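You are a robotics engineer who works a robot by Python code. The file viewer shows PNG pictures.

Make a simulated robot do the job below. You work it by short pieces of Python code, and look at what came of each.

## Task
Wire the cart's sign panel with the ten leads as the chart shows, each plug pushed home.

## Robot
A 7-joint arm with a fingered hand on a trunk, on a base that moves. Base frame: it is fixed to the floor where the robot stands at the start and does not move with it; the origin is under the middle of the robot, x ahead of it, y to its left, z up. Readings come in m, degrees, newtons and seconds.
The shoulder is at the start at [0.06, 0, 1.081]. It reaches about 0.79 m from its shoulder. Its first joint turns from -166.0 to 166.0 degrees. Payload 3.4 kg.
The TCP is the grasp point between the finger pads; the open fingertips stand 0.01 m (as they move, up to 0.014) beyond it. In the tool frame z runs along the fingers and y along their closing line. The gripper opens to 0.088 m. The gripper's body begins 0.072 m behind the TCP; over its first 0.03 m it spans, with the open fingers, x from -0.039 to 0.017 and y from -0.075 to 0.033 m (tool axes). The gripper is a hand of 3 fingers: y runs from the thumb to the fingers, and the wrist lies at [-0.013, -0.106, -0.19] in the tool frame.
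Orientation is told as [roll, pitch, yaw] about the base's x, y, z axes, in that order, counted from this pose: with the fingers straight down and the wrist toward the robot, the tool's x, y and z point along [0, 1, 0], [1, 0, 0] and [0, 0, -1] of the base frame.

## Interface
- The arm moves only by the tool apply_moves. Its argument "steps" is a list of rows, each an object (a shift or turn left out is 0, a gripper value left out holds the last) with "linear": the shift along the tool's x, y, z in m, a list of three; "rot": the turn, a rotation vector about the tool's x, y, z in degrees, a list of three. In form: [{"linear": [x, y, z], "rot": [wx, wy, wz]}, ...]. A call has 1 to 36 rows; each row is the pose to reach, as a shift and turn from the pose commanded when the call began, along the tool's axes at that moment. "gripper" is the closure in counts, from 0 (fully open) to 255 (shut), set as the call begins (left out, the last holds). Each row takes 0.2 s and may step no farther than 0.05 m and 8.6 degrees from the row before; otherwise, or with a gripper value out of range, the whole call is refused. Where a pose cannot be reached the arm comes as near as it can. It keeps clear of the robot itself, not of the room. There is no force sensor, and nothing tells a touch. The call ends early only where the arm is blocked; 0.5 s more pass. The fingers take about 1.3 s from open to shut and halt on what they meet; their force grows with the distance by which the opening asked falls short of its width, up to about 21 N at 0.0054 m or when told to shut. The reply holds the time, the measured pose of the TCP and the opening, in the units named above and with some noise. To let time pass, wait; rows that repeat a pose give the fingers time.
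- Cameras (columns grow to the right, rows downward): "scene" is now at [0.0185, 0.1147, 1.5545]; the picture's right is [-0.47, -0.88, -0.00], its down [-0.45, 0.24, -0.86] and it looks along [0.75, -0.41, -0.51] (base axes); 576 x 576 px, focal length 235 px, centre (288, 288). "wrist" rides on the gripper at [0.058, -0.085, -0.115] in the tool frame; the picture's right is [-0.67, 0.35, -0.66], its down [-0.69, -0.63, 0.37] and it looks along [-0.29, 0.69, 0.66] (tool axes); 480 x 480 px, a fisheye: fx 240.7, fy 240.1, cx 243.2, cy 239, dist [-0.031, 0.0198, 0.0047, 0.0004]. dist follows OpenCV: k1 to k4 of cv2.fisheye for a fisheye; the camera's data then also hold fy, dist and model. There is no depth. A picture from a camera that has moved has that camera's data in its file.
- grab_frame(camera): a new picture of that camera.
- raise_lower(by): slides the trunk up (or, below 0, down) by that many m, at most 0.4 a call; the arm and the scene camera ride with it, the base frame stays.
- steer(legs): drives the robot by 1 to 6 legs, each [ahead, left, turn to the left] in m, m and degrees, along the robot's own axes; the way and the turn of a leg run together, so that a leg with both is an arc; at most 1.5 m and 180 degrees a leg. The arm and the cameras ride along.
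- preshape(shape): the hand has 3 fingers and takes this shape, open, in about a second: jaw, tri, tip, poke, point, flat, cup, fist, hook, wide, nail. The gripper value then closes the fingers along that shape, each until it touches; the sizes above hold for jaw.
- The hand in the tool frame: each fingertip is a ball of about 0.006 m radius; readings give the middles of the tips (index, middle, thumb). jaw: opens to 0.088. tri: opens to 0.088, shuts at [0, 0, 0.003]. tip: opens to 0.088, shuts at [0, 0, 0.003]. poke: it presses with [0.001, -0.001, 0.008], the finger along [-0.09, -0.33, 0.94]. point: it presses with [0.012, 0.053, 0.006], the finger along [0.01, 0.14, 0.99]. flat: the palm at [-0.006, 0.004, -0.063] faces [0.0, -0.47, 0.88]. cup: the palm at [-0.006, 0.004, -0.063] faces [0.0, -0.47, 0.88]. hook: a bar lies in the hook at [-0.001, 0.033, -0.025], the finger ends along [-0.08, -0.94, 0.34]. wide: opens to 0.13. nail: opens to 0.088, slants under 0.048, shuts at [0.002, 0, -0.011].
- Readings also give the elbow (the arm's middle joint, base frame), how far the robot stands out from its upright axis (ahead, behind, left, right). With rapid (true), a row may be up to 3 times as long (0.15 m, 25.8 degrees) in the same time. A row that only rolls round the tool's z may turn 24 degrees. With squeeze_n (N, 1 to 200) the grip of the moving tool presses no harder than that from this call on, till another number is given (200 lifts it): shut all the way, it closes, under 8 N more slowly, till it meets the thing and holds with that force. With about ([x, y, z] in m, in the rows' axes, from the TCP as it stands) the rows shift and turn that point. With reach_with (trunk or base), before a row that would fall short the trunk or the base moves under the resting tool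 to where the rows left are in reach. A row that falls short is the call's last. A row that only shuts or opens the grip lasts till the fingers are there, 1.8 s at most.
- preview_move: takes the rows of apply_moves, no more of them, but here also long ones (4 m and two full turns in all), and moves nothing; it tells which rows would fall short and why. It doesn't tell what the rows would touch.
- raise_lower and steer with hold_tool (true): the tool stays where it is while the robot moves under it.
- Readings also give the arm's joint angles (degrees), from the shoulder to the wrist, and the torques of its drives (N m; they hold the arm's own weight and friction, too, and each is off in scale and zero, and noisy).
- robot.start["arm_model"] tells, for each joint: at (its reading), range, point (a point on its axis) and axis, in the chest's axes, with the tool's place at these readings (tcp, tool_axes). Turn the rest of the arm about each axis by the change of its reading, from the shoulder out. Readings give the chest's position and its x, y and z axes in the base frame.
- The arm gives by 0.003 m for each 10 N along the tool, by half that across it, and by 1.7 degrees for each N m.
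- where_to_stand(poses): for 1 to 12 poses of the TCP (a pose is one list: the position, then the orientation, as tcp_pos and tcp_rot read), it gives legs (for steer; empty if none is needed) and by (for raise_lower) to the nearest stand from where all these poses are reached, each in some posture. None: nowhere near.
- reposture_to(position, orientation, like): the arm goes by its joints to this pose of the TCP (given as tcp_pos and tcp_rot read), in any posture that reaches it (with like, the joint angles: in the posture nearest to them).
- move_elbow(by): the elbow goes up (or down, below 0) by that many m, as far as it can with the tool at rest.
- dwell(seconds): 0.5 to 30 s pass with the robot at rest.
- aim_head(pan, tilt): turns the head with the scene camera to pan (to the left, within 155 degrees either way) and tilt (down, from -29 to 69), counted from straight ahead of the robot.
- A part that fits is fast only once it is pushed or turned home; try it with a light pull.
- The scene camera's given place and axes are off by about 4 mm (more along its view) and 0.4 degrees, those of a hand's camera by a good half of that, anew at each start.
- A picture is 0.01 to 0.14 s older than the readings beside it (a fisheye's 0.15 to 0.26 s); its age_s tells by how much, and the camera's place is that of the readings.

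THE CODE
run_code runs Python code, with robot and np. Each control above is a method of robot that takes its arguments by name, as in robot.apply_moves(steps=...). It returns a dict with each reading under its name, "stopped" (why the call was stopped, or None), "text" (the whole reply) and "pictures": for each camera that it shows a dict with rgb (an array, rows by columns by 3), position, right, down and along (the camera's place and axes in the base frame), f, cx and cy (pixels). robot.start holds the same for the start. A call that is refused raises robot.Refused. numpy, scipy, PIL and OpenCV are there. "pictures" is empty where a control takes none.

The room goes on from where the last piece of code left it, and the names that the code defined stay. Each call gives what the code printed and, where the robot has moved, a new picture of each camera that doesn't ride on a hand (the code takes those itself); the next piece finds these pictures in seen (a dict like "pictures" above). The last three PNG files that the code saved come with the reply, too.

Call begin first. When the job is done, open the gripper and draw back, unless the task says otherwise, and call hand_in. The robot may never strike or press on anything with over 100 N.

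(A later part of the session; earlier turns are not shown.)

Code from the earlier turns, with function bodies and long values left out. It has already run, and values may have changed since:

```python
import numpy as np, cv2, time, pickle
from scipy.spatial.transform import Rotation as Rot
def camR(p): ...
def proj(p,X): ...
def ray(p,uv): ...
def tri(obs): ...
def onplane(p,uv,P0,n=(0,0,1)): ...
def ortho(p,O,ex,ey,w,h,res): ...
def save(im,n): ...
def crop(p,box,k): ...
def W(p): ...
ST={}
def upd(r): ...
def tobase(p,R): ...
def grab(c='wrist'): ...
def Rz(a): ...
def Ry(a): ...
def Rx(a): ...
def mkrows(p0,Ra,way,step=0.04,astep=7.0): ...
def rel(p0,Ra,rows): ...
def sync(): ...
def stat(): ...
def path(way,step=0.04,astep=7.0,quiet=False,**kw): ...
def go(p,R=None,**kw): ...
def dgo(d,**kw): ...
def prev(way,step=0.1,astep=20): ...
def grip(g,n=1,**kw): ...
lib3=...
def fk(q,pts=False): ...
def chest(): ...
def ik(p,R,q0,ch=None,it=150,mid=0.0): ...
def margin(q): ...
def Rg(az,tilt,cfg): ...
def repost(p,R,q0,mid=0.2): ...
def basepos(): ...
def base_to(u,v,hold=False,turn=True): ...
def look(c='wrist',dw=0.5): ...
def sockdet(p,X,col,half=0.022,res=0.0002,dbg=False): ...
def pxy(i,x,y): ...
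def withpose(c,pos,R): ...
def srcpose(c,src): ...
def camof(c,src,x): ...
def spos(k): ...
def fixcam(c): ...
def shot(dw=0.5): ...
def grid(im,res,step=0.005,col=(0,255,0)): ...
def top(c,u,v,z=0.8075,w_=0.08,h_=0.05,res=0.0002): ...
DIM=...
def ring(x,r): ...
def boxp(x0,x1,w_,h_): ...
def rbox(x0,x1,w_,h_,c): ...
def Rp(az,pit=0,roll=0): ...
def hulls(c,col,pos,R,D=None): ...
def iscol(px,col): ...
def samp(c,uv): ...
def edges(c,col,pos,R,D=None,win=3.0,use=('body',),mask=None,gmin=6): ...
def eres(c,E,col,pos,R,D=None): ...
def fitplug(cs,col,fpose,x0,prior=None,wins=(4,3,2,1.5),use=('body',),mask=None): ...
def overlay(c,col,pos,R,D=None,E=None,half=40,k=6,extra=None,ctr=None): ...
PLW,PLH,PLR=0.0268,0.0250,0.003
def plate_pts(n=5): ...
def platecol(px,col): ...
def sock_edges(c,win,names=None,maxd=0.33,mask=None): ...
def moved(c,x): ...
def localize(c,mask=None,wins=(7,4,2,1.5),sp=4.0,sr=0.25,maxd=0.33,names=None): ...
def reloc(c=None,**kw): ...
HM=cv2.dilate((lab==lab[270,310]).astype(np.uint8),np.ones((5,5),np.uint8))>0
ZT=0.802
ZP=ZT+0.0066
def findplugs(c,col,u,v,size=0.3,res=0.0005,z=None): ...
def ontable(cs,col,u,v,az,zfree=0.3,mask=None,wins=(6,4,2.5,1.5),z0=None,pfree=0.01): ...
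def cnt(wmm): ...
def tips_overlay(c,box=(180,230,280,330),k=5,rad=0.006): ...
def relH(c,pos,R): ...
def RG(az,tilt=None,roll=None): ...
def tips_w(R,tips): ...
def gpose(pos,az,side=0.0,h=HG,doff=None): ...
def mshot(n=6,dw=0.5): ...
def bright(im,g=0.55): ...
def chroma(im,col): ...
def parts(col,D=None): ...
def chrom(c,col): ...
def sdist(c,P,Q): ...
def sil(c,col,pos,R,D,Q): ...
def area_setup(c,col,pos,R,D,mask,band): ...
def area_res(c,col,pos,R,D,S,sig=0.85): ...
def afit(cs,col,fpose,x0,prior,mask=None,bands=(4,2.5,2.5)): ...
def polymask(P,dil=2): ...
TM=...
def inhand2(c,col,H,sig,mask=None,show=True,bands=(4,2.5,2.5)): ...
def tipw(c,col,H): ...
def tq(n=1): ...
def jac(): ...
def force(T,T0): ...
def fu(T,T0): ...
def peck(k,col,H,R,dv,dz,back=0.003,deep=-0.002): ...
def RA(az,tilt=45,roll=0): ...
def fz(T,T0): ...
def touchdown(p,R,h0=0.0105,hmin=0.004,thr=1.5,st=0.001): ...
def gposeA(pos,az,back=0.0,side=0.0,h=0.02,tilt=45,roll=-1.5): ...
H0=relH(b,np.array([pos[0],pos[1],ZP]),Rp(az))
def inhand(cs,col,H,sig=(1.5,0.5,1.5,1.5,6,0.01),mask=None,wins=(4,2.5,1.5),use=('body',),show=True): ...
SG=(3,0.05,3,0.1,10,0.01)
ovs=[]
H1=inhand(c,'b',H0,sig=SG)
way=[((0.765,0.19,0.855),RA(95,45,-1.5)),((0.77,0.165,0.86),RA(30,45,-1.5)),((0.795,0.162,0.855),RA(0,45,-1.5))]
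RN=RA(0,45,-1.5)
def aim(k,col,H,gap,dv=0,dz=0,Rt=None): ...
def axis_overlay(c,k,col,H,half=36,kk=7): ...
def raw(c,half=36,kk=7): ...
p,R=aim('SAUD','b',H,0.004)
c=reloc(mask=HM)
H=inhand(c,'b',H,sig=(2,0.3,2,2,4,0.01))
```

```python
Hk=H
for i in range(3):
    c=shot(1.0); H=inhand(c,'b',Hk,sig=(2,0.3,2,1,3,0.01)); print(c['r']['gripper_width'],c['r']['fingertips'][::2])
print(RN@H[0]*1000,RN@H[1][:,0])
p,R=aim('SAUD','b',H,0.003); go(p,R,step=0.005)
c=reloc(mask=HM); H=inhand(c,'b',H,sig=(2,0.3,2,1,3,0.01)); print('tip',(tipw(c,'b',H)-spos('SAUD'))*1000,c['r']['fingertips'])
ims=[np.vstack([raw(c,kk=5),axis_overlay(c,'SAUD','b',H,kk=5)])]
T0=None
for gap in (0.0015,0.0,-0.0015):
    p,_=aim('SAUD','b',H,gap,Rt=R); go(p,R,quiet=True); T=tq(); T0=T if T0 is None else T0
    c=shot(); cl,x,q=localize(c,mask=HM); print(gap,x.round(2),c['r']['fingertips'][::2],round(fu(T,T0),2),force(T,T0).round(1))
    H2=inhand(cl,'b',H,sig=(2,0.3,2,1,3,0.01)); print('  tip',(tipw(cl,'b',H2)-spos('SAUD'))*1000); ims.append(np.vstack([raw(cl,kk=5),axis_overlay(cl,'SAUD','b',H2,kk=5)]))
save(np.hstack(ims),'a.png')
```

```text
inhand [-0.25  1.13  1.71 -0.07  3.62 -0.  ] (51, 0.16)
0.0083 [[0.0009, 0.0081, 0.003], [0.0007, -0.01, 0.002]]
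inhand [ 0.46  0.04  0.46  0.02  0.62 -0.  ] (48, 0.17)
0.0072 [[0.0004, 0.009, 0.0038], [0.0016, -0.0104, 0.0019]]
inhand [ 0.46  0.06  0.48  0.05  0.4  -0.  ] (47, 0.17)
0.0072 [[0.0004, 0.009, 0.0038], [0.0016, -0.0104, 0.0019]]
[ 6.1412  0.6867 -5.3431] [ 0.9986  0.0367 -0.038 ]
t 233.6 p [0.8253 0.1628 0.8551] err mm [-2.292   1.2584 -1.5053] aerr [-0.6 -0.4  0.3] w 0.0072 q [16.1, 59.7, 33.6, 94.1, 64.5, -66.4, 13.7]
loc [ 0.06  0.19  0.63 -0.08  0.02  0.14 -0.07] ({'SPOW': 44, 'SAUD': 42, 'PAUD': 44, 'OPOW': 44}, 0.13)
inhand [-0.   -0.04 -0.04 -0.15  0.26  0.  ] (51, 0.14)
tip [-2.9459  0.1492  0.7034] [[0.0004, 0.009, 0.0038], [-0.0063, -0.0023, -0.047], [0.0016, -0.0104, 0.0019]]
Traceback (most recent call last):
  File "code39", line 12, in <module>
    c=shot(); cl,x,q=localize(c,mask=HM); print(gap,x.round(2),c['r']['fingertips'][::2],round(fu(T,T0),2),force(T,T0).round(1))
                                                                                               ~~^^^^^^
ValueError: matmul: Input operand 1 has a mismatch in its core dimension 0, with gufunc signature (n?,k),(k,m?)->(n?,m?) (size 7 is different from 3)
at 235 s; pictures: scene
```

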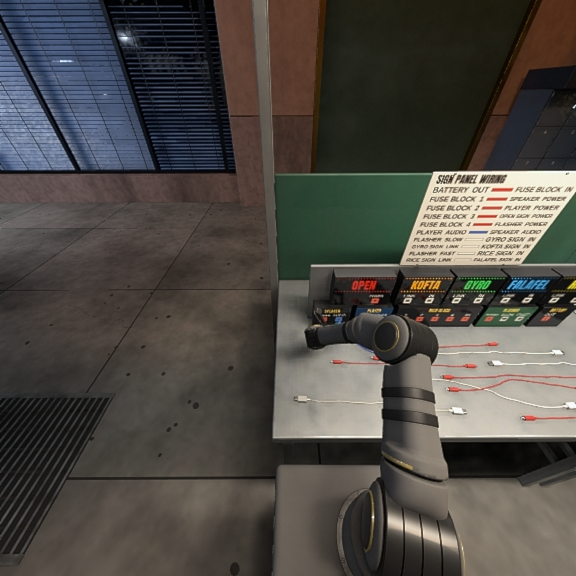

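```python
lib3=lib3.replace('T0=np.array(AM','TCP0_=np.array(AM').replace('R@T0+t','R@TCP0_+t'); open('lib3.py','w').write(lib3); exec(lib3)
for gap in (0.0015,0.0,-0.0015):
    p,_=aim('SAUD','b',H,gap,Rt=R); go(p,R,quiet=True); T=tq()
    c=shot(); cl,x,q=localize(c,mask=HM); print(gap,x.round(2),c['r']['fingertips'][::2],round(fu(T,T0),2),force(T,T0).round(1))
    H2=inhand(cl,'b',H,sig=(2,0.3,2,1,3,0.01)); print('  tip',(tipw(cl,'b',H2)-spos('SAUD'))*1000); ims.append(np.vstack([raw(cl,kk=5),axis_overlay(cl,'SAUD','b',H2,kk=5)]))
save(np.hstack(ims),'a.png')
```

```text
0.0015 [-0.41  0.46  0.18 -0.12  0.07  0.09 -0.08] [[0.0004, 0.009, 0.0038], [0.0016, -0.0104, 0.0019]] -0.37 [-0.4 -0.1  0.2]
inhand [ 0.07  0.   -0.    0.09  0.32  0.  ] (53, 0.13)
  tip [-1.8401  0.5543  0.2933]
0.0 [-0.82 -0.11 -0.23 -0.07  0.06  0.12 -0.07] [[0.0004, 0.009, 0.0038], [0.0016, -0.0104, 0.0019]] 0.31 [ 0.8 -0.3 -0.5]
inhand [ 0.03  0.02 -0.04  0.01  0.21  0.  ] (51, 0.11)
  tip [-0.7946 -0.0194 -0.2035]
-0.0015 [-0.25 -0.1  -0.21 -0.14 -0.    0.08 -0.1 ] [[0.0004, 0.009, 0.0038], [0.0016, -0.0104, 0.0019]] 0.21 [ 0.7 -0.4 -0.5]
inhand [-0.06  0.06  0.02  0.07  0.47 -0.  ] (51, 0.16)
  tip [1.194  0.0291 0.0339]
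at 238 s; pictures: scene, a.png
```

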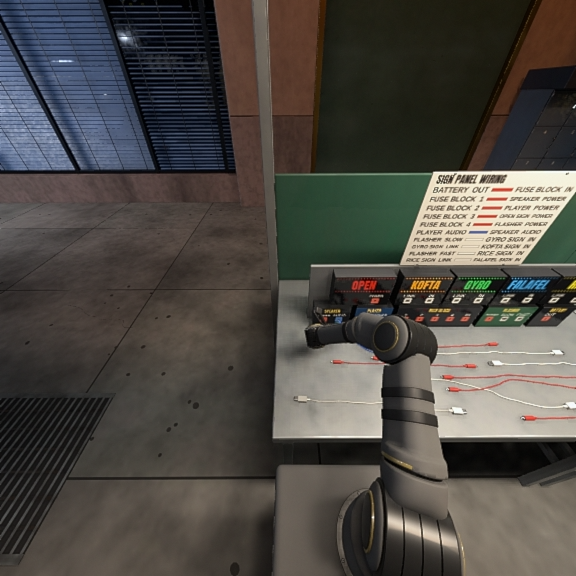

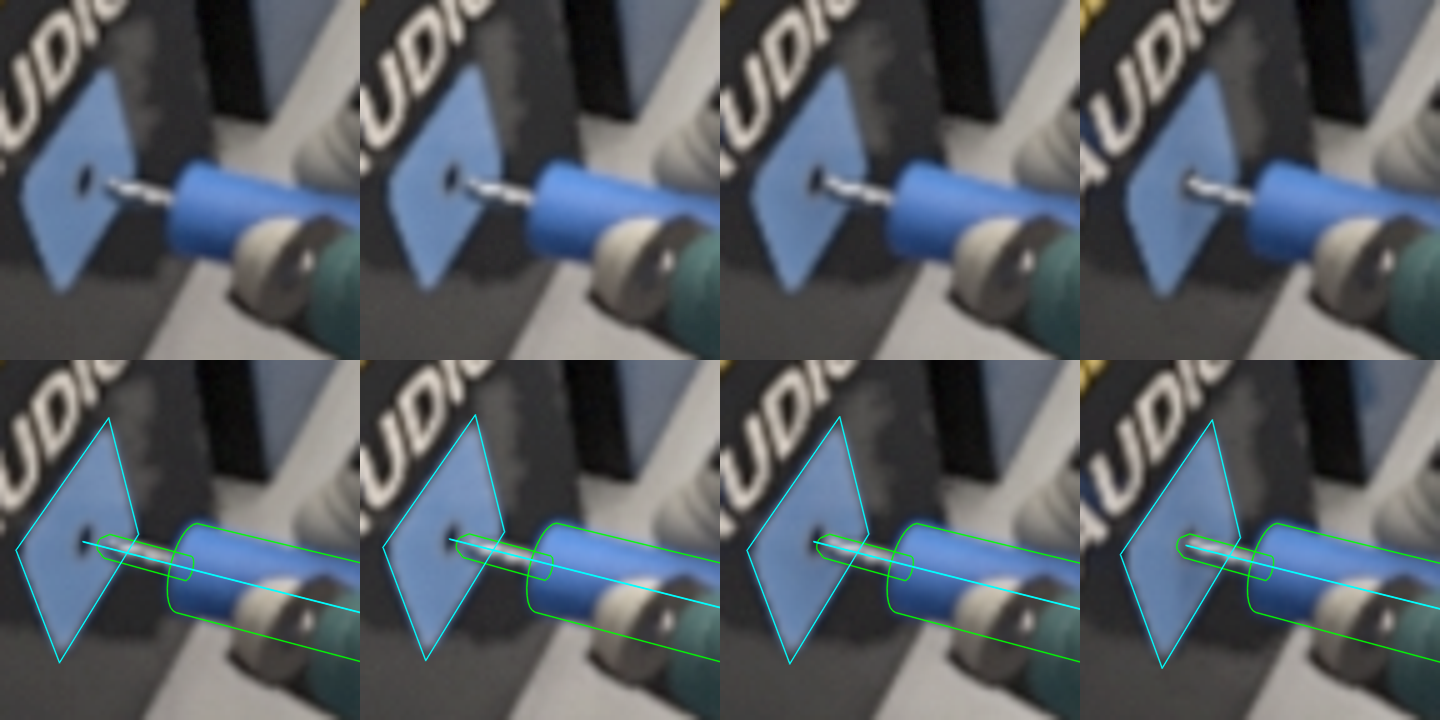

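```python
ims=[]
for gap in (-0.003,-0.0045,-0.006,-0.008):
    p,_=aim('SAUD','b',H,gap,Rt=R); go(p,R,quiet=True); T=tq()
    c=shot(); cl,x,q=localize(c,mask=HM); F=fu(T,T0); print(gap,x.round(2),c['r']['fingertips'][::2],round(F,2),force(T,T0).round(1))
    H2=inhand(cl,'b',H,sig=(2,0.3,2,1,3,0.01)); print('  tip',(tipw(cl,'b',H2)-spos('SAUD'))*1000); ims.append(np.vstack([raw(cl,kk=5),axis_overlay(cl,'SAUD','b',H2,kk=5)]))
    if F>2 or ST['x'][0]<-0.7: break
save(np.hstack(ims),'a.png')
```

```text
-0.003 [-0.77  0.34 -0.4  -0.11  0.03  0.07 -0.09] [[0.0004, 0.009, 0.0038], [0.0016, -0.0104, 0.0019]] 0.21 [ 0.5 -0.1 -0.4]
inhand [-0.17  0.2   0.38  0.06  3.14 -0.  ] (53, 0.19)
  tip [2.009  0.5855 1.5029]
-0.0045 [-1.08  0.42  0.18 -0.12 -0.02  0.09 -0.11] [[0.0004, 0.009, 0.0038], [0.0016, -0.0104, 0.0019]] 0.78 [0.4 0.2 0.4]
inhand [-0.53  0.05  0.11  0.06  2.06 -0.  ] (48, 0.19)
  tip [2.8743 0.5389 1.3081]
-0.006 [-0.47 -0.09  0.06 -0.17  0.05  0.06 -0.09] [[0.0005, 0.004, 0.0021], [0.0008, -0.0058, 0.0007]] 2.14 [ 2.3 -0.1 -0.2]
inhand [-1.41  0.05 -5.56 -0.01 12.51 -0.  ] (21, 0.16)
  tip [ 3.4441 -0.0206  0.5225]
at 242 s; pictures: scene, a.png
```

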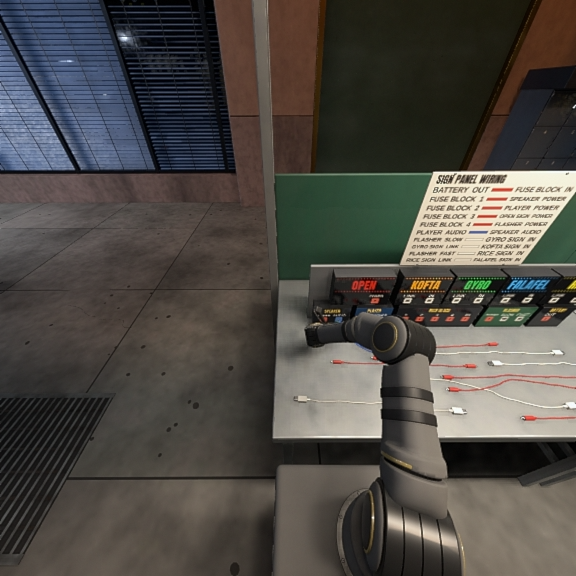

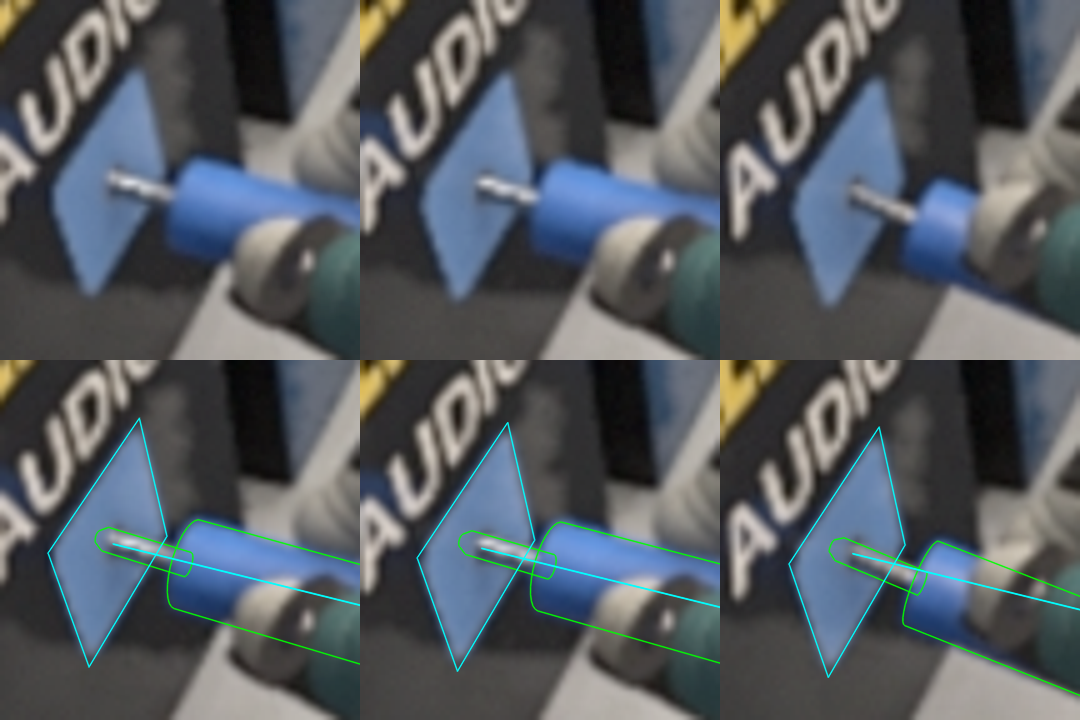

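```python
r=grip(cnt(20)); c=shot(); cl,x,q=localize(c,mask=HM); print(c['r']['fingertips'])
save(np.hstack([raw(cl,half=60,kk=5)]),'a.png')
```

```text
[[0.0002, 0.0152, 0.003], [-0.0062, -0.0025, -0.039], [0.0004, -0.0168, 0.0023]]
at 244 s; pictures: scene, a.png
```

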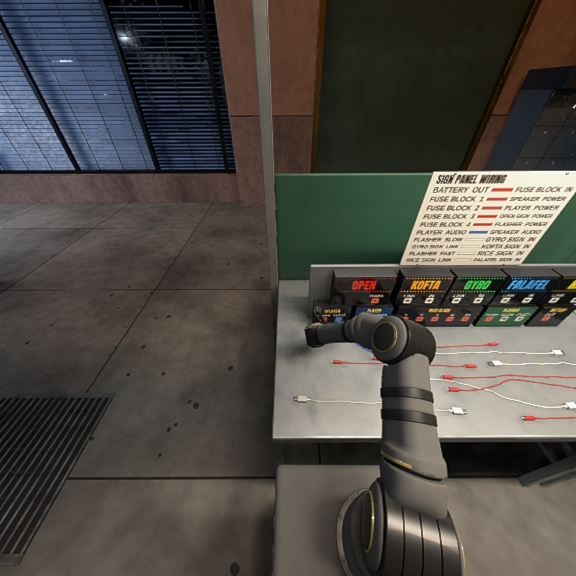

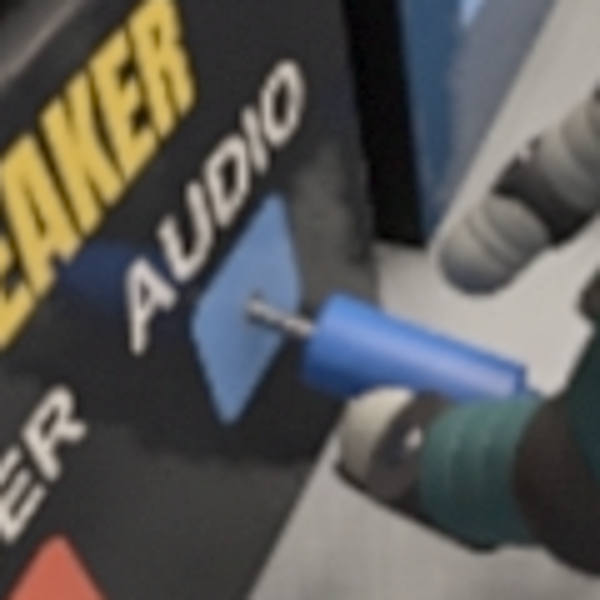

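```python
Rk=ST['cR'].copy(); pk=ST['cp'].copy()
V=[cl]
for dp in [(-0.005,0,0.02),(-0.01,-0.05,0.025),(-0.01,-0.09,0.02)]:
    go(pk+dp,Rk,quiet=True,step=0.02); c=shot(); c2,x,q=localize(c,mask=HM); print(x.round(2),q); V.append(c2)
def fit3d(V,col,pos,az,pit,mask=HM):
    fp=lambda x,i:(np.array(pos)+x[:3]/1000,Rp(az+x[3],pit+x[4]),None)
    x,Es,q=fitplug(V,col,fp,np.zeros(5),prior=lambda y:0.02*y,wins=(6,4,2.5,1.5),mask=mask)
    p,R,_=fp(x,0); ST['ov']=np.hstack([overlay(dict(c,rgb=bright(c['rgb'],0.75)),col,p,R,E=E,k=4) for c,E in zip(V,Es)])
    print('plug',p,'az %.1f pit %.1f'%(az+x[3],pit+x[4]),q); return p,R
S=spos('SAUD')
pp,Rr=fit3d(V,'b',S-Rp(0,8)[:,0]*0.025,0,8); print((pp+Rr[:,0]*0.028-S)*1000); save(ST['ov'],'a.png')
```

```text
[-0.95  0.67 -0.95 -0.09  0.08  0.05 -0.09] ({'SPOW': 44, 'SAUD': 42, 'PAUD': 44, 'OPOW': 44}, 0.11)
[-0.67 -0.11  0.33 -0.17  0.11  0.05 -0.07] ({'SPOW': 44, 'SAUD': 42, 'PAUD': 44, 'PPOW': 41, 'OPOW': 44}, 0.15)
[-0.65 -0.61  0.52 -0.27  0.01 -0.   -0.1 ] ({'SPOW': 14, 'SAUD': 43, 'PAUD': 44, 'PPOW': 42, 'KLINK': 44, 'OPOW': 44}, 0.14)
plug [0.8404 0.1625 0.8474] az -1.6 pit 8.8 (222, 0.11)
[ 3.038  -0.2195  0.1608]
at 248 s; pictures: scene, a.png
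```

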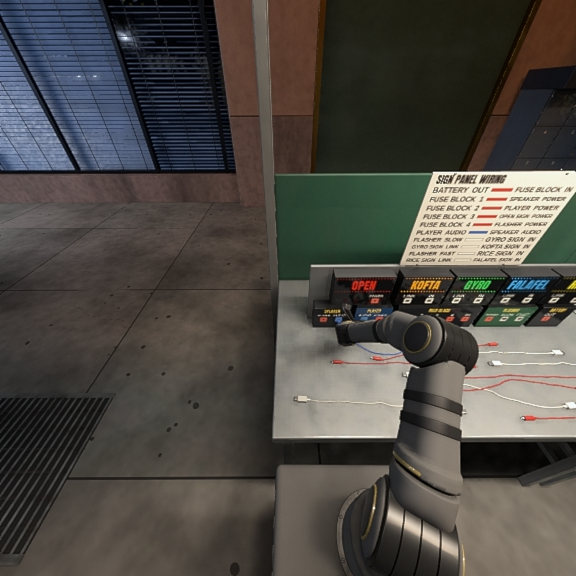

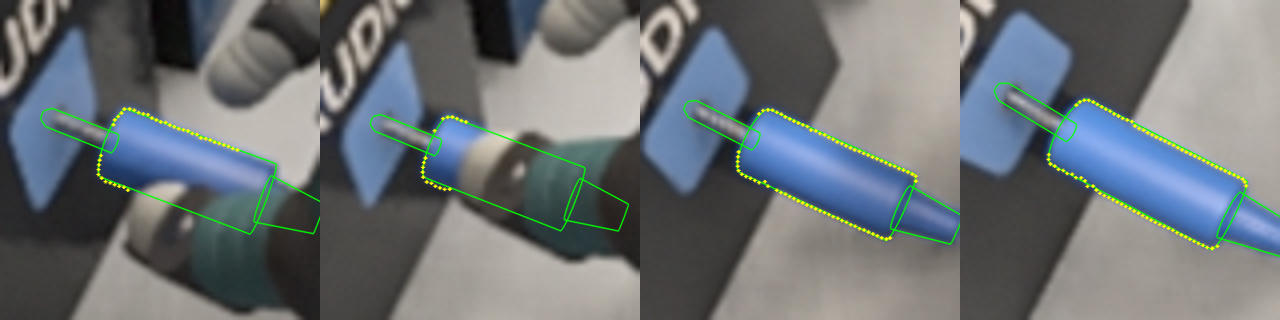

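```python
RN=RA(0,45,-1.5); TIPC=np.array([0.0007,-0.0005,0.0026])   # middle between the two tips, tool frame
def pinch_pose(pp,Rr,back=0.003,below=0.0015,Rt=None):
    Rt=Rr@RN if Rt is None else Rt
    return pp-back*Rr[:,0]-below*Rr[:,2]-Rt@TIPC,Rt
c=reloc(mask=HM)
p,R=pinch_pose(pp,Rr)
path([(p+[-0.003,0,0.022],R),(p,R)],step=0.012)
c=reloc(mask=HM); go(p,R,quiet=True)
a=shot(); H0=relH(localize(a,mask=HM)[0],pp,Rr)
r=grip(cnt(10.5),squeeze_n=200,n=2); b=shot(); print(b['r']['gripper_width'],b['r']['fingertips'])
ovs=[]
for c in (a,b):
    H=inhand(c,'b',H0,sig=(2,0.5,1,1,2,0.01)); ovs.append(ST['ov'])
c=shot(2); H=inhand(c,'b',H0,sig=(2,0.5,1,1,2,0.01)); ovs.append(ST['ov']); print(c['r']['gripper_width'],c['r']['fingertips'])
save(np.hstack(ovs),'a.png')
```

```text
loc [-0.64 -0.36  0.44 -0.25  0.03  0.02 -0.1 ] ({'SPOW': 14, 'SAUD': 43, 'PAUD': 44, 'PPOW': 42, 'KLINK': 44, 'OPOW': 44}, 0.15)
t 251.2 p [0.8326 0.1637 0.8437] err mm [-2.5494  1.4821 -2.7184] aerr [-0.4 -0.2  0.1] w 0.021 q [15.2, 63.8, 32.4, 93.2, 56.3, -68.8, 22.7]
loc [-0.3   0.65 -0.54  0.02  0.18 -0.13 -0.08] ({'SPOW': 44, 'SAUD': 42, 'PAUD': 44, 'OPOW': 44}, 0.12)
0.0098 [[0.0005, 0.0118, 0.0038], [-0.0062, -0.0036, -0.0448], [0.0005, -0.0119, 0.0028]]
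inhand [-0.76  1.47  1.72 -0.12  0.67 -0.  ] (52, 0.13)
inhand [-0.6   0.72  2.35  0.31 -2.39 -0.  ] (52, 0.18)
inhand [-0.92  1.67  3.11  0.21 -0.72 -0.  ] (49, 0.14)
0.0088 [[-0.0001, 0.0104, 0.0049], [-0.0082, -0.0023, -0.041], [0.0005, -0.0119, 0.0028]]
at 257 s; pictures: scene, a.png
```

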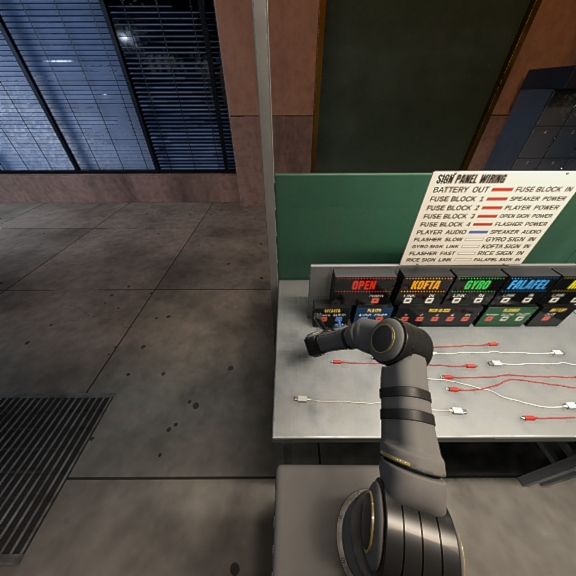

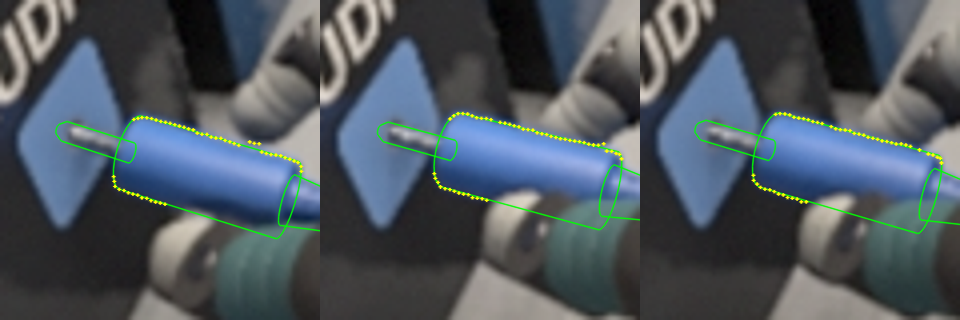

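```python
lib15=r'''
def inhand(cs,col,H,sig=(2,0.3,2,1,4,0.01),mask=None,wins=(4,2.5,1.5),use=('body',),show=True,extra=None):
    if isinstance(cs,dict): cs=[cs]
    def hp(x): return H[0]+H[1]@(x[:3]/1000),H[1]@Rp(x[3],x[4],x[5])
    def fp(x,i):
        p,R=hp(x); c=cs[i]; D=dict(DIM[col]); g=x[6]/1000; D['L']+=2*g
        if col=='w': D['Wd']+=2*g; D['H']+=2*g
        else: D['R']+=g
        return c['cp']+c['cR']@p,c['cR']@R,D
    def pr(y):
        r=np.r_[0.5*y[:6]/np.array(sig),0.5*y[6]/0.5]
        return r if extra is None else np.r_[r,extra(*fp(y,0)[:2])]
    x,Es,q=fitplug(cs,col,fp,np.zeros(7),prior=pr,wins=wins,mask=TM if mask is None else mask,use=use)
    ST['ov']=np.hstack([overlay(dict(c,rgb=bright(c['rgb'],0.75)),col,*fp(x,i),E=Es[i],k=4,ctr=np.array([214,280])) for i,c in enumerate(cs)]); ST['x']=x; ST['q']=q
    if show: print('inhand',x.round(2),q)
    return hp(x)
def through(k,s=0.2):
    S=spos(k)
    def f(p,R):
        t=(S[0]+0.001-p[0])/R[0,0]; return 0.5*((p+t*R[:,0]-S)[1:]*1000)/s
    return f
def desc(c,col,H,k):
    ax=c['cR']@H[1][:,0]
    return 'tip %s az %.1f pit %.1f'%(((tipw(c,col,H)-spos(k))*1000).round(2),np.degrees(np.arctan2(ax[1],ax[0])),np.degrees(np.arcsin(ax[2])))
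'''
open('lib15.py','w').write(lib15); exec(lib15)
cl=reloc(c,mask=HM); H=inhand(cl,'b',H0,sig=(2,0.5,2,2,4,0.01),extra=through('SAUD')); print(desc(cl,'b',H,'SAUD'))
RN=ST['cR'].copy(); p,R=aim('SAUD','b',H,-0.0028); go(p,R,astep=3,step=0.002); 
c=reloc(mask=HM); H=inhand(c,'b',H,extra=through('SAUD')); print(desc(c,'b',H,'SAUD')); Tq0=tq(2)
ims=[raw(c,kk=4)]
p,R=aim('SAUD','b',H,-0.003)
for gap in (-0.005,-0.007,-0.009,-0.011):
    p,_=aim('SAUD','b',H,gap,Rt=R); go(p,R,quiet=True); T=tq()
    c=shot(); cl,x,q=localize(c,mask=HM); F=fu(T,Tq0); print(gap,c['r']['fingertips'][::2],round(F,2),force(T,Tq0).round(1))
    H2=inhand(cl,'b',H,extra=through('SAUD')); print('  ',desc(cl,'b',H2,'SAUD')); ims.append(raw(cl,kk=4))
    if F>4 or ST['x'][0]<-2: break
save(np.hstack(ims),'a.png')
```

```text
loc [ 0.48 -0.31  0.91  0.45 -0.24 -0.19 -0.07] ({'SPOW': 44, 'SAUD': 42, 'PAUD': 44, 'PPOW': 40, 'OPOW': 44}, 0.14)
inhand [-0.02 -0.09  0.58 -0.33 -1.09 -0.    0.22] (50, 0.11)
tip [ 2.76 -0.45  0.27] az -1.9 pit 7.7
t 258.3 p [0.8333 0.1626 0.8508] err mm [-2.0487  1.2737 -0.5947] aerr [-0.4 -0.6  0.6] w 0.0087 q [17.1, 60.8, 34.1, 92.9, 62.7, -64.2, 11.7]
loc [-0.05  0.5  -0.31 -0.05  0.    0.19 -0.1 ] ({'SPOW': 44, 'SAUD': 43, 'PAUD': 44, 'OPOW': 44}, 0.13)
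inhand [-0.06 -0.05  0.17 -1.37  0.48 -0.    0.06] (51, 0.18)
tip [ 2.68 -0.11  0.09] az -1.2 pit 0.5
-0.005 [[-0.0001, 0.0104, 0.0049], [0.0005, -0.0119, 0.0028]] 1.04 [ 1.2  0.1 -0.3]
inhand [-2.29 -0.02 -0.18  0.07  1.24 -0.    0.19] (53, 0.11)
   tip [ 2.74 -0.27  0.07] az -0.1 pit 1.2
at 261 s; pictures: scene, a.png
```

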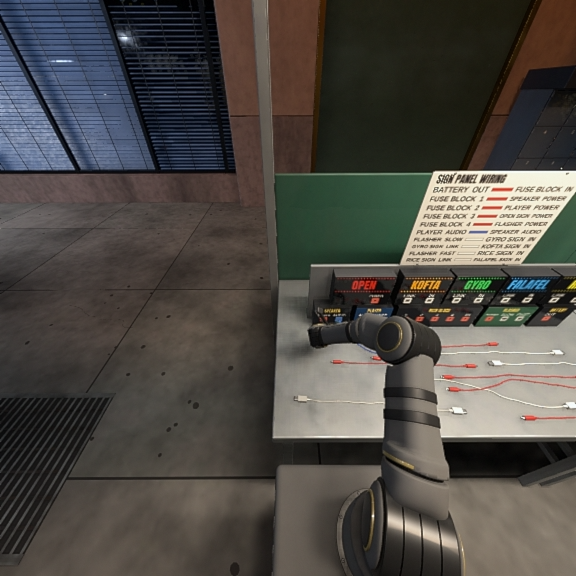

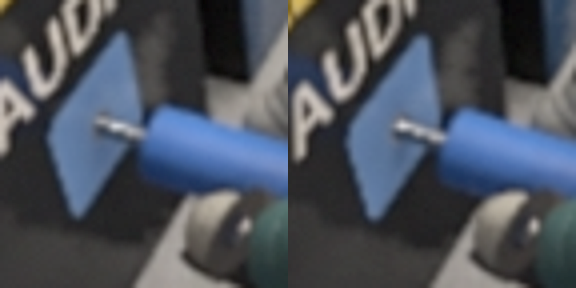

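```python
r=grip(255,squeeze_n=12,n=2); c=reloc(mask=HM); print(c['r']['gripper_width'],c['r']['fingertips'])
H=inhand(c,'b',H2,extra=through('SAUD')); print(desc(c,'b',H,'SAUD')); Tq0=tq(2)
ims=[raw(c,kk=4)]
def pushsteps(k,col,H,n,st=0.0015,fmax=8,slip=-2.5):
    global H2
    H2=H
    for i in range(n):
        dgo([st,0,0],quiet=True); T=tq()
        c=shot(); cl,x,q=localize(c,mask=HM); F=fu(T,Tq0); print(i,c['r']['gripper_width'],c['r']['fingertips'][::2],round(F,2),force(T,Tq0).round(1))
        H2=inhand(cl,col,H,extra=through(k)); print('  ',desc(cl,col,H2,k)); ims.append(raw(cl,kk=4))
        if F>fmax or ST['x'][0]<slip: break
pushsteps('SAUD','b',H,4)
save(np.hstack(ims),'a.png')
```

```text
loc [-0.22 -0.65 -0.12  0.02  0.   -0.13 -0.05] ({'SPOW': 44, 'SAUD': 42, 'PAUD': 43, 'OPOW': 44}, 0.15)
0.008 [[0.0012, 0.0085, 0.0024], [-0.0072, -0.0031, -0.0485], [0.0002, -0.0102, 0.0017]]
inhand [ 0.37 -0.01  1.97  0.38 -4.89  0.    0.17] (50, 0.13)
tip [ 2.76 -0.52 -0.1 ] az 0.3 pit -3.6
0 0.008 [[0.0009, 0.0107, 0.0032], [0.0002, -0.0102, 0.0017]] 1.87 [1.6 0.1 0.3]
inhand [-0.32 -0.08 -0.16 -0.98  0.18  0.    0.05] (50, 0.13)
   tip [ 3.28 -0.42 -0.09] az -0.7 pit -3.5
1 0.0079 [[0.0009, 0.0107, 0.0032], [0.0002, -0.0102, 0.0017]] 2.79 [ 3.4 -0.6 -0.4]
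inhand [-0.64  0.   -0.22 -0.03  1.09  0.    0.14] (52, 0.19)
   tip [ 4.07 -0.52 -0.12] az 0.2 pit -2.5
2 0.0085 [[0.0009, 0.0107, 0.0032], [0.001, -0.0096, 0.0016]] 2.74 [ 2.9 -0.3  0.1]
inhand [-0.03 -0.08  0.57 -0.36  0.38  0.    0.13] (47, 0.18)
   tip [ 6.74 -0.01  0.65] az -0.0 pit -3.3
3 0.0085 [[0.0011, 0.0102, 0.0031], [0.001, -0.0096, 0.0016]] 2.57 [ 2.5 -0.5  0.5]
inhand [-0.21 -0.08  0.77 -1.51  0.06  0.    0.11] (45, 0.2)
   tip [ 7.3  -0.14  0.32] az -1.1 pit -3.6
at 267 s; pictures: scene, a.png
```

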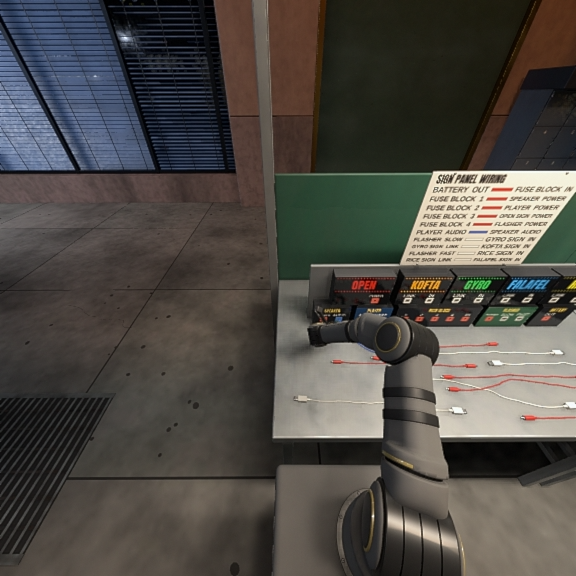

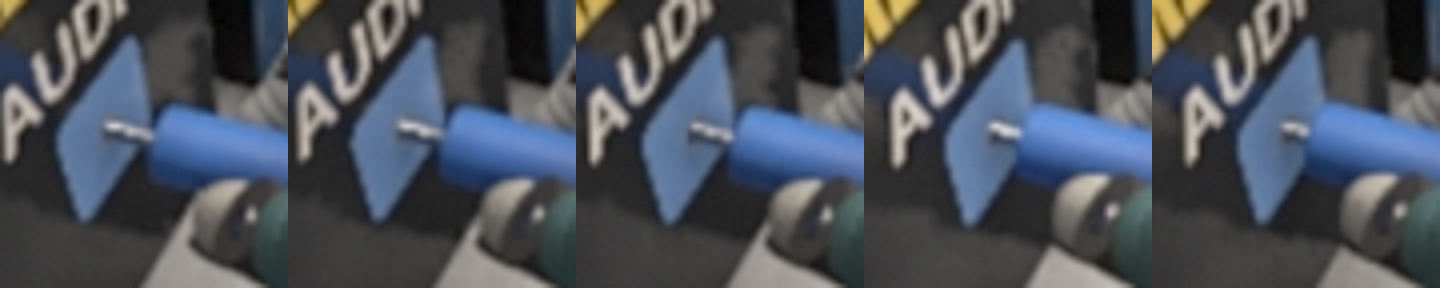

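```python
dgo([0,0,-0.001],quiet=True); ims=[]
pushsteps('SAUD','b',H,7,fmax=7,slip=-2.5)
save(np.hstack(ims[-5:]),'a.png')
```

```text
0 0.0063 [[0.0, 0.0086, 0.0032], [0.0011, -0.0099, 0.0029]] 0.48 [ 1.  -0.3 -0.5]
inhand [-0.64 -0.   -0.29 -4.57  2.38 -0.    0.14] (44, 0.15)
   tip [ 8.4  -0.89 -0.12] az -4.1 pit -1.2
1 0.0073 [[0.0024, 0.0091, 0.0029], [0.0011, -0.0099, 0.0029]] 3.05 [ 3.8 -2.3  0.9]
inhand [-1.61 -0.   -0.17 -3.52  2.23 -0.    0.23] (45, 0.14)
   tip [ 8.6  -0.55 -0.13] az -3.1 pit -1.5
2 0.0073 [[0.0024, 0.0091, 0.0029], [0.002, -0.0098, 0.0024]] 6.08 [ 6.9 -1.3 -0.2]
inhand [-1.81 -0.07  0.02 -0.93  3.5  -0.    0.17] (43, 0.16)
   tip [ 9.14 -0.11  0.39] az -0.5 pit -0.2
3 0.0073 [[0.0024, 0.0091, 0.0029], [0.0014, -0.0095, 0.0021]] 7.49 [ 8.  -1.2  0.2]
inhand [-2.35 -0.05 -0.03 -0.34  3.79 -0.    0.14] (45, 0.18)
   tip [ 9.4  -0.03  0.4 ] az 0.1 pit 0.1
at 272 s; pictures: scene, a.png
```

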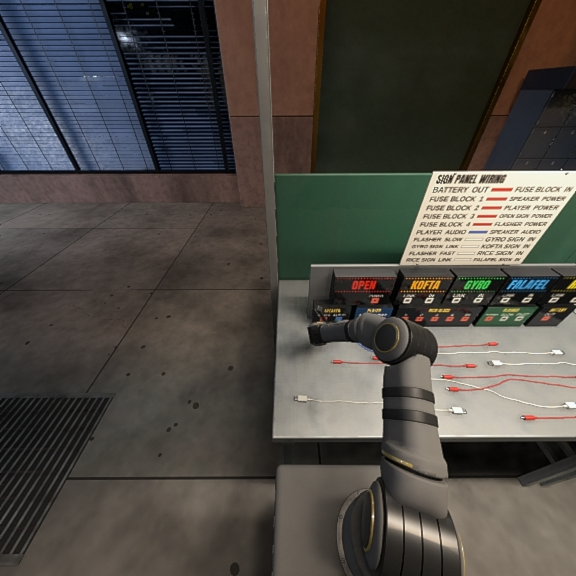

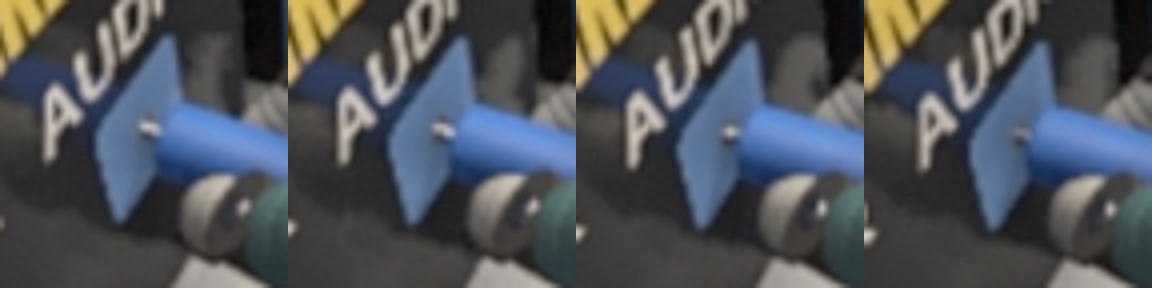

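```python
ims=[]
pushsteps('SAUD','b',H,4,st=0.0012,fmax=16,slip=-6)
save(np.hstack(ims[-5:]),'a.png')
```

```text
0 0.0075 [[0.0024, 0.0091, 0.0029], [0.0014, -0.0095, 0.0021]] 8.52 [ 8.3 -0.8  1. ]
inhand [-0.93 -0.13  0.03 -1.05  3.18 -0.    0.14] (40, 0.16)
   tip [11.35 -0.19  0.02] az -0.7 pit -0.6
1 0.0075 [[0.0024, 0.0091, 0.0029], [0.0014, -0.0095, 0.0021]] 9.94 [10.4 -1.   0.1]
inhand [ 0.04 -0.06  0.18 -0.32  3.29 -0.    0.13] (35, 0.16)
   tip [13.13 -0.13  0.03] az 0.0 pit -0.4
2 0.0075 [[0.0024, 0.0091, 0.0029], [0.0014, -0.0095, 0.0021]] 10.62 [10.4 -0.5  0.8]
inhand [ 0.58 -0.1   0.12 -0.45  3.58 -0.    0.21] (35, 0.16)
   tip [14.19 -0.08  0.05] az -0.1 pit -0.1
3 0.0075 [[0.0024, 0.0091, 0.0029], [0.0014, -0.0095, 0.0021]] 7.09 [ 7.  -0.8  0.9]
inhand [ 3.91 -0.2   0.71 -0.36  3.77 -0.    0.08] (33, 0.23)
   tip [20.15 -0.01  0.56] az -0.0 pit 0.1
at 276 s; pictures: scene, a.png
```

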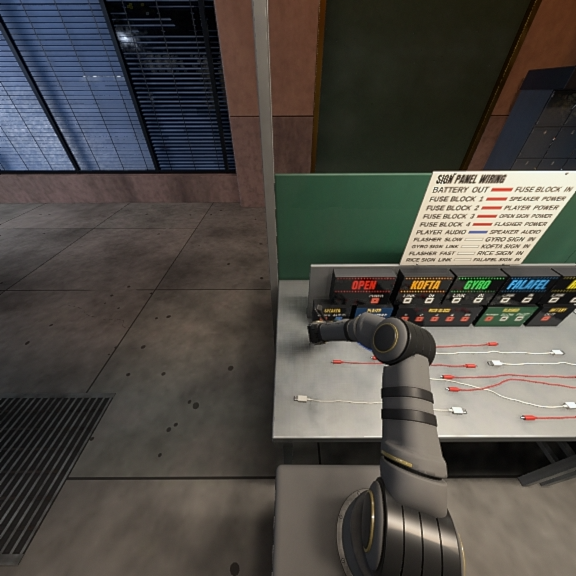

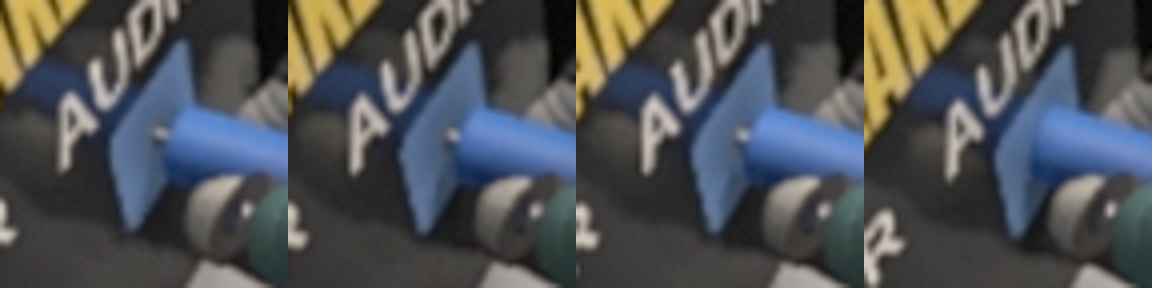

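```python
for i in range(2):
    dgo([0.001,0,0],quiet=True); print(round(fu(tq(),Tq0),1))
for i in range(7):
    dgo([-0.001,0,0],quiet=True); F=fu(tq(),Tq0); print('back',round(F,1))
    if F<-1.5: break
grip(cnt(22)); pk=ST['cp'].copy(); Rk=ST['cR'].copy(); V=[]
go(pk+[-0.005,0,0.022],quiet=True,step=0.012)
for dp,R_ in [((-0.008,-0.05,0.025),RA(0,25)),((-0.015,-0.085,0.02),RA(0,25))]:
    go(pk+dp,R_,quiet=True,step=0.02); c=shot(); c2,x,q=localize(c,mask=HM); print(x.round(2),q); V.append(c2)
S=spos('SAUD')
pp,Rr=fit3d(V,'b',S-[0.014,0,0],0,0); print((pp+Rr[:,0]*0.014-S)*1000)
save(np.vstack([ST['ov'],np.hstack([bright(crop(c,tuple(np.r_[proj(c,S).astype(int)-40,proj(c,S).astype(int)+40].tolist()),4),0.7) for c in V])]),'a.png')
```

```text
8.0
9.4
back 7.2
back 6.9
back 5.3
back 4.3
back 2.6
back 1.1
back -2.7
Traceback (most recent call last):
  File "code49", line 10, in <module>
    go(pk+dp,R_,quiet=True,step=0.02); c=shot(); c2,x,q=localize(c,mask=HM); print(x.round(2),q); V.append(c2)
                                                                                   ^^^^^^^
AttributeError: 'NoneType' object has no attribute 'round'
at 285 s; pictures: scene
```

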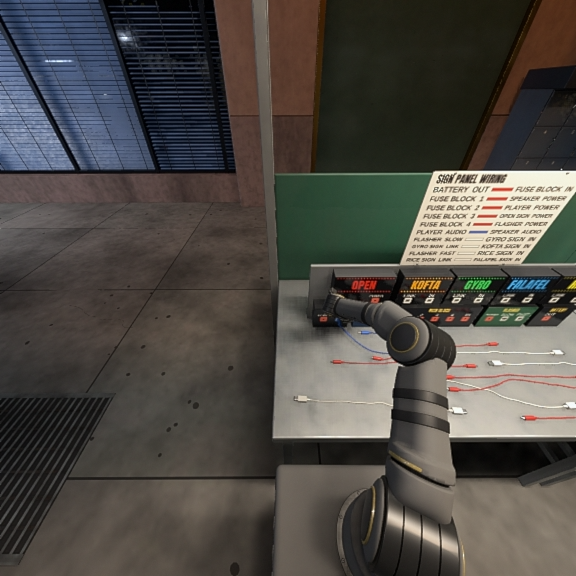

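```python
print(c['position'],c['r']['joint torques'],c['r']['tcp_pos'],ST['p']-ST['cp'])
Ta=tq(); cprev=c
dgo([-0.004,0,0],quiet=True); Tb=tq(); dgo([-0.004,0,0],quiet=True); Tc=tq(); print(Ta,Tb,Tc)
V=[]
for dp,R_ in [((-0.03,-0.05,0.025),RA(0,35)),((-0.025,-0.085,0.02),RA(0,40))]:
    go(pk+dp,R_,quiet=True,step=0.02); c=shot(); c2,x,q=localize(c,mask=HM); print(x,q); V.append(c2)
S=spos('SAUD')
pp,Rr=fit3d(V,'b',S-[0.014,0,0],0,0); print((pp+Rr[:,0]*0.014-S)*1000)
def at(c,X,half=40,k=4,g=0.7):
    q=proj(c,X).astype(int); return bright(crop(c,(q[0]-half,q[1]-half,q[0]+half,q[1]+half),k),g)
save(np.vstack([ST['ov'],np.hstack([at(c,S) for c in V])]),'a.png'); save(cprev['rgb'],'w.png')
```

```text
[0.8447 0.1975 1.0059] [-0.06, -13.4, 2.93, -3.32, -0.5, -0.18, 0.03] [0.8281, -0.1804, 0.8745] [-0.0009  0.0002 -0.0006]
[ -0.06 -13.4    2.93  -3.32  -0.5   -0.18   0.03] [  0.47 -13.43   3.16  -2.95  -0.51  -0.12   0.05] [  0.14 -13.26   3.04  -3.    -0.52  -0.19   0.06]
[-1.2237  1.2129 -1.9727 -0.1543  0.0678  0.2192 -0.1331] ({'SPOW': 44, 'SAUD': 37, 'PAUD': 44, 'OPOW': 44}, 0.17)
[-0.5176  0.9945 -1.9645 -0.2108  0.1577  0.1085 -0.1478] ({'SPOW': 18, 'SAUD': 37, 'PAUD': 44, 'PPOW': 41, 'OPOW': 44}, 0.14)
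plug [0.8513 0.1618 0.8519] az -0.5 pit -1.5 (119, 0.12)
[ 0.2978 -0.3307 -0.007 ]
at 290 s; pictures: scene, a.png, w.png
```

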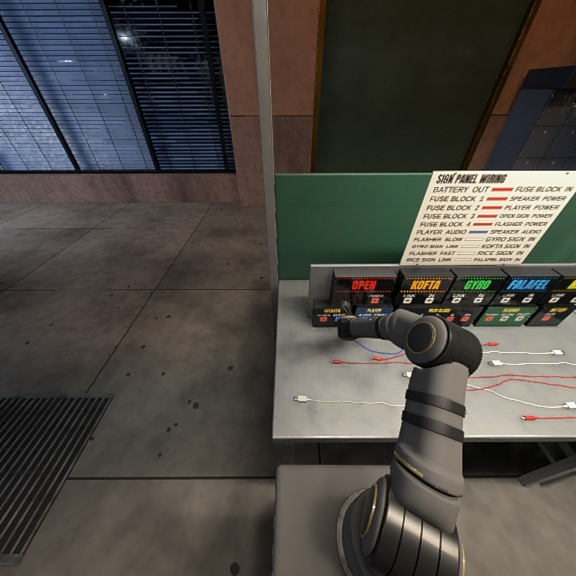

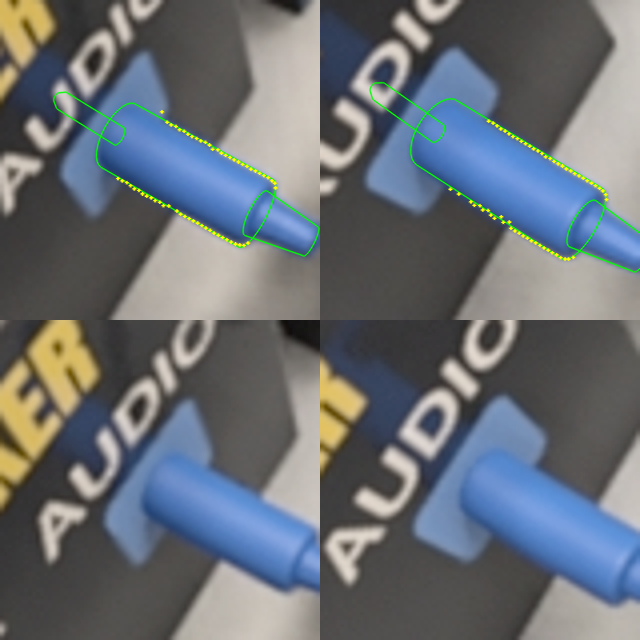

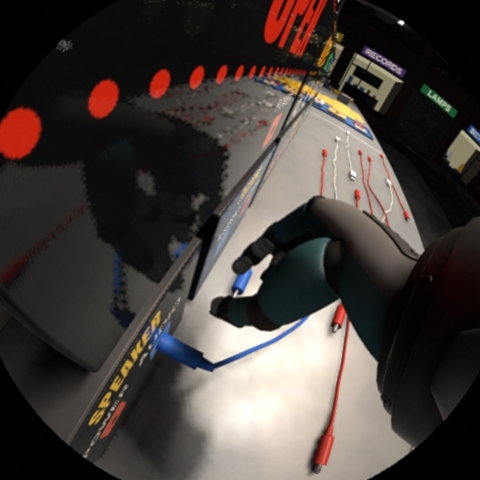

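```python
DONE=['SAUD']
def survey(cs,u=0.70,v=0.05,w_=0.6,h_=0.36,res=0.0005,name='a.png'):
    ims=[]
    for c in cs:
        im=ortho(c,(u,v,ZP),(0,-1,0),(-1,0,0),w_,h_,res).copy(); H_,W_=im.shape[:2]
        for vv in np.arange(np.ceil((v-w_/2)*10)/10,v+w_/2,0.1):
            x=int((v-vv)/res+W_/2); cv2.line(im,(x,H_-10),(x,H_),(0,255,0),1); cv2.putText(im,'%.1f'%vv,(x-14,H_-14),0,0.45,(0,255,0),1)
        for uu in np.arange(np.ceil((u-h_/2)*20)/20,u+h_/2,0.05):
            y=int((u-uu)/res+H_/2); cv2.line(im,(0,y),(10,y),(0,255,0),1); cv2.putText(im,'%.2f'%uu,(12,y+4),0,0.45,(0,255,0),1)
        ims.append(im)
    save(np.vstack(ims),name)
path([((0.76,0.05,0.92),RA(20,35)),((0.76,-0.03,0.93),Rg(80,0,'A'))])
c=reloc(mask=HM); survey([c],v=0.05,w_=0.6,h_=0.32,res=0.0006)
print(findplugs(c,'b',0.73,0.05,size=0.5),findplugs(c,'r',0.73,0.05,size=0.5))
```

```text
t 293.4 p [ 0.7567 -0.0291  0.9299] err mm [-3.3077  0.9    -0.1   ] aerr [-0.5 -0.5  0.4] w 0.0203 q [28.0, 34.8, -1.7, 91.9, 36.8, 21.0, -50.6]
loc [-1.67  2.04 -1.07 -0.81 -0.16 -0.04 -0.06] ({'SPOW': 44, 'SAUD': 39, 'PAUD': 44, 'PPOW': 44, 'OPOW': 44}, 0.09)
[(np.float64(0.8328), np.float64(0.0563), np.float64(89.9), 428)] [(np.float64(0.715), np.float64(0.0434), np.float64(79.6), 367), (np.float64(0.6425), np.float64(-0.1733), np.float64(89.2), 348), (np.float64(0.6004), np.float64(-0.1706), np.float64(84.2), 361)]
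at 294 s; pictures: scene, a.png
```

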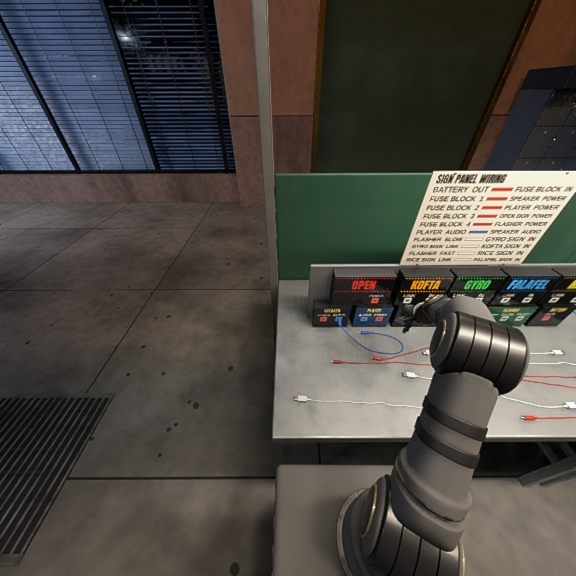

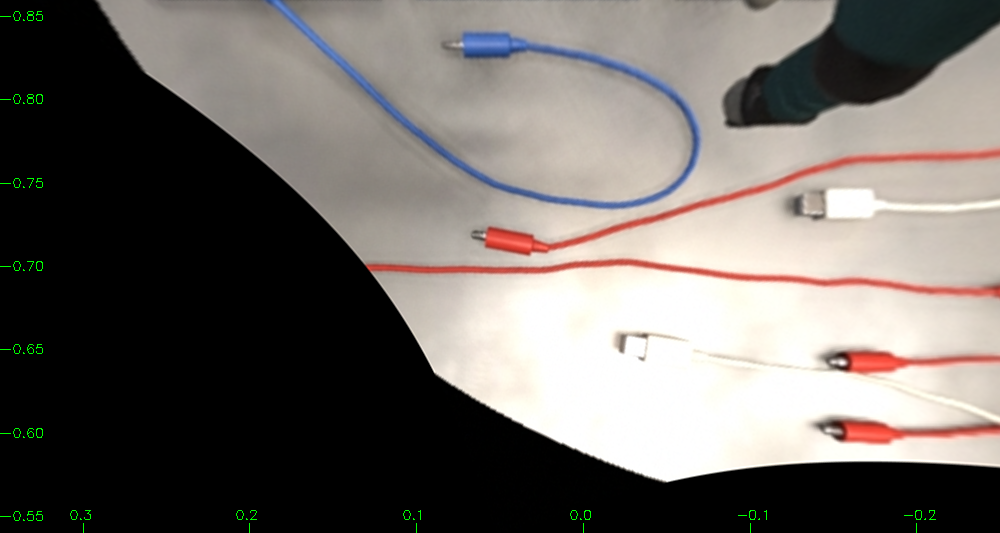

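```python
grip(255,squeeze_n=6)
Rr_=RA(0,40)
path([((0.78,0.0,0.90),RA(30,35)),((0.835,0.04,0.845),Rr_)])
c=reloc(mask=HM); print(findplugs(c,'b',0.83,0.05,size=0.1))
path([((0.8495,0.04,0.83),Rr_),((0.8495,0.04,ZT+0.0095),Rr_)],step=0.01,quiet=True)
a=shot()
go((0.805,0.04,ZT+0.0095),step=0.008,quiet=True)
path([((0.812,0.04,ZT+0.012),Rr_),((0.815,0.03,0.85),Rr_),((0.80,-0.02,0.86),Rr_)],step=0.015)
c=reloc(mask=HM); f=findplugs(c,'b',0.8,0.05,size=0.16); print(f)
save(np.hstack([crop(a,(90,130,390,430),2),crop(c,(90,130,390,430),2)]),'a.png')
```

```text
t 298.8 p [0.8347 0.04   0.8466] err mm [-0.3057  0.0078  1.6   ] aerr [0.3 0.  0.3] w 0.0 q [42.4, 67.7, 48.5, 89.6, 55.2, -59.4, -9.4]
loc [ 0.82 -0.52  0.99  0.24  0.24 -0.18 -0.13] ({'SAUD': 26, 'PAUD': 44, 'PPOW': 43, 'OPOW': 44}, 0.18)
[(np.float64(0.8328), np.float64(0.056), np.float64(91.7), 353)]
t 305.3 p [ 0.7992 -0.019   0.859 ] err mm [-0.8136  0.9909 -1.    ] aerr [ 0.2 -0.6  0.5] w 0.0 q [53.1, 61.6, 47.7, 97.8, 52.1, -53.2, -8.2]
loc [ 0.39  0.69  0.06  0.36 -0.21 -0.09 -0.13] ({'PAUD': 44, 'PPOW': 44, 'FB1': 44, 'FB2': 43, 'KLINK': 44, 'KIN': 44, 'OPOW': 31}, 0.13)
[(np.float64(0.7932), np.float64(0.0557), np.float64(101.1), 352)]
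at 306 s; pictures: scene, a.png
```

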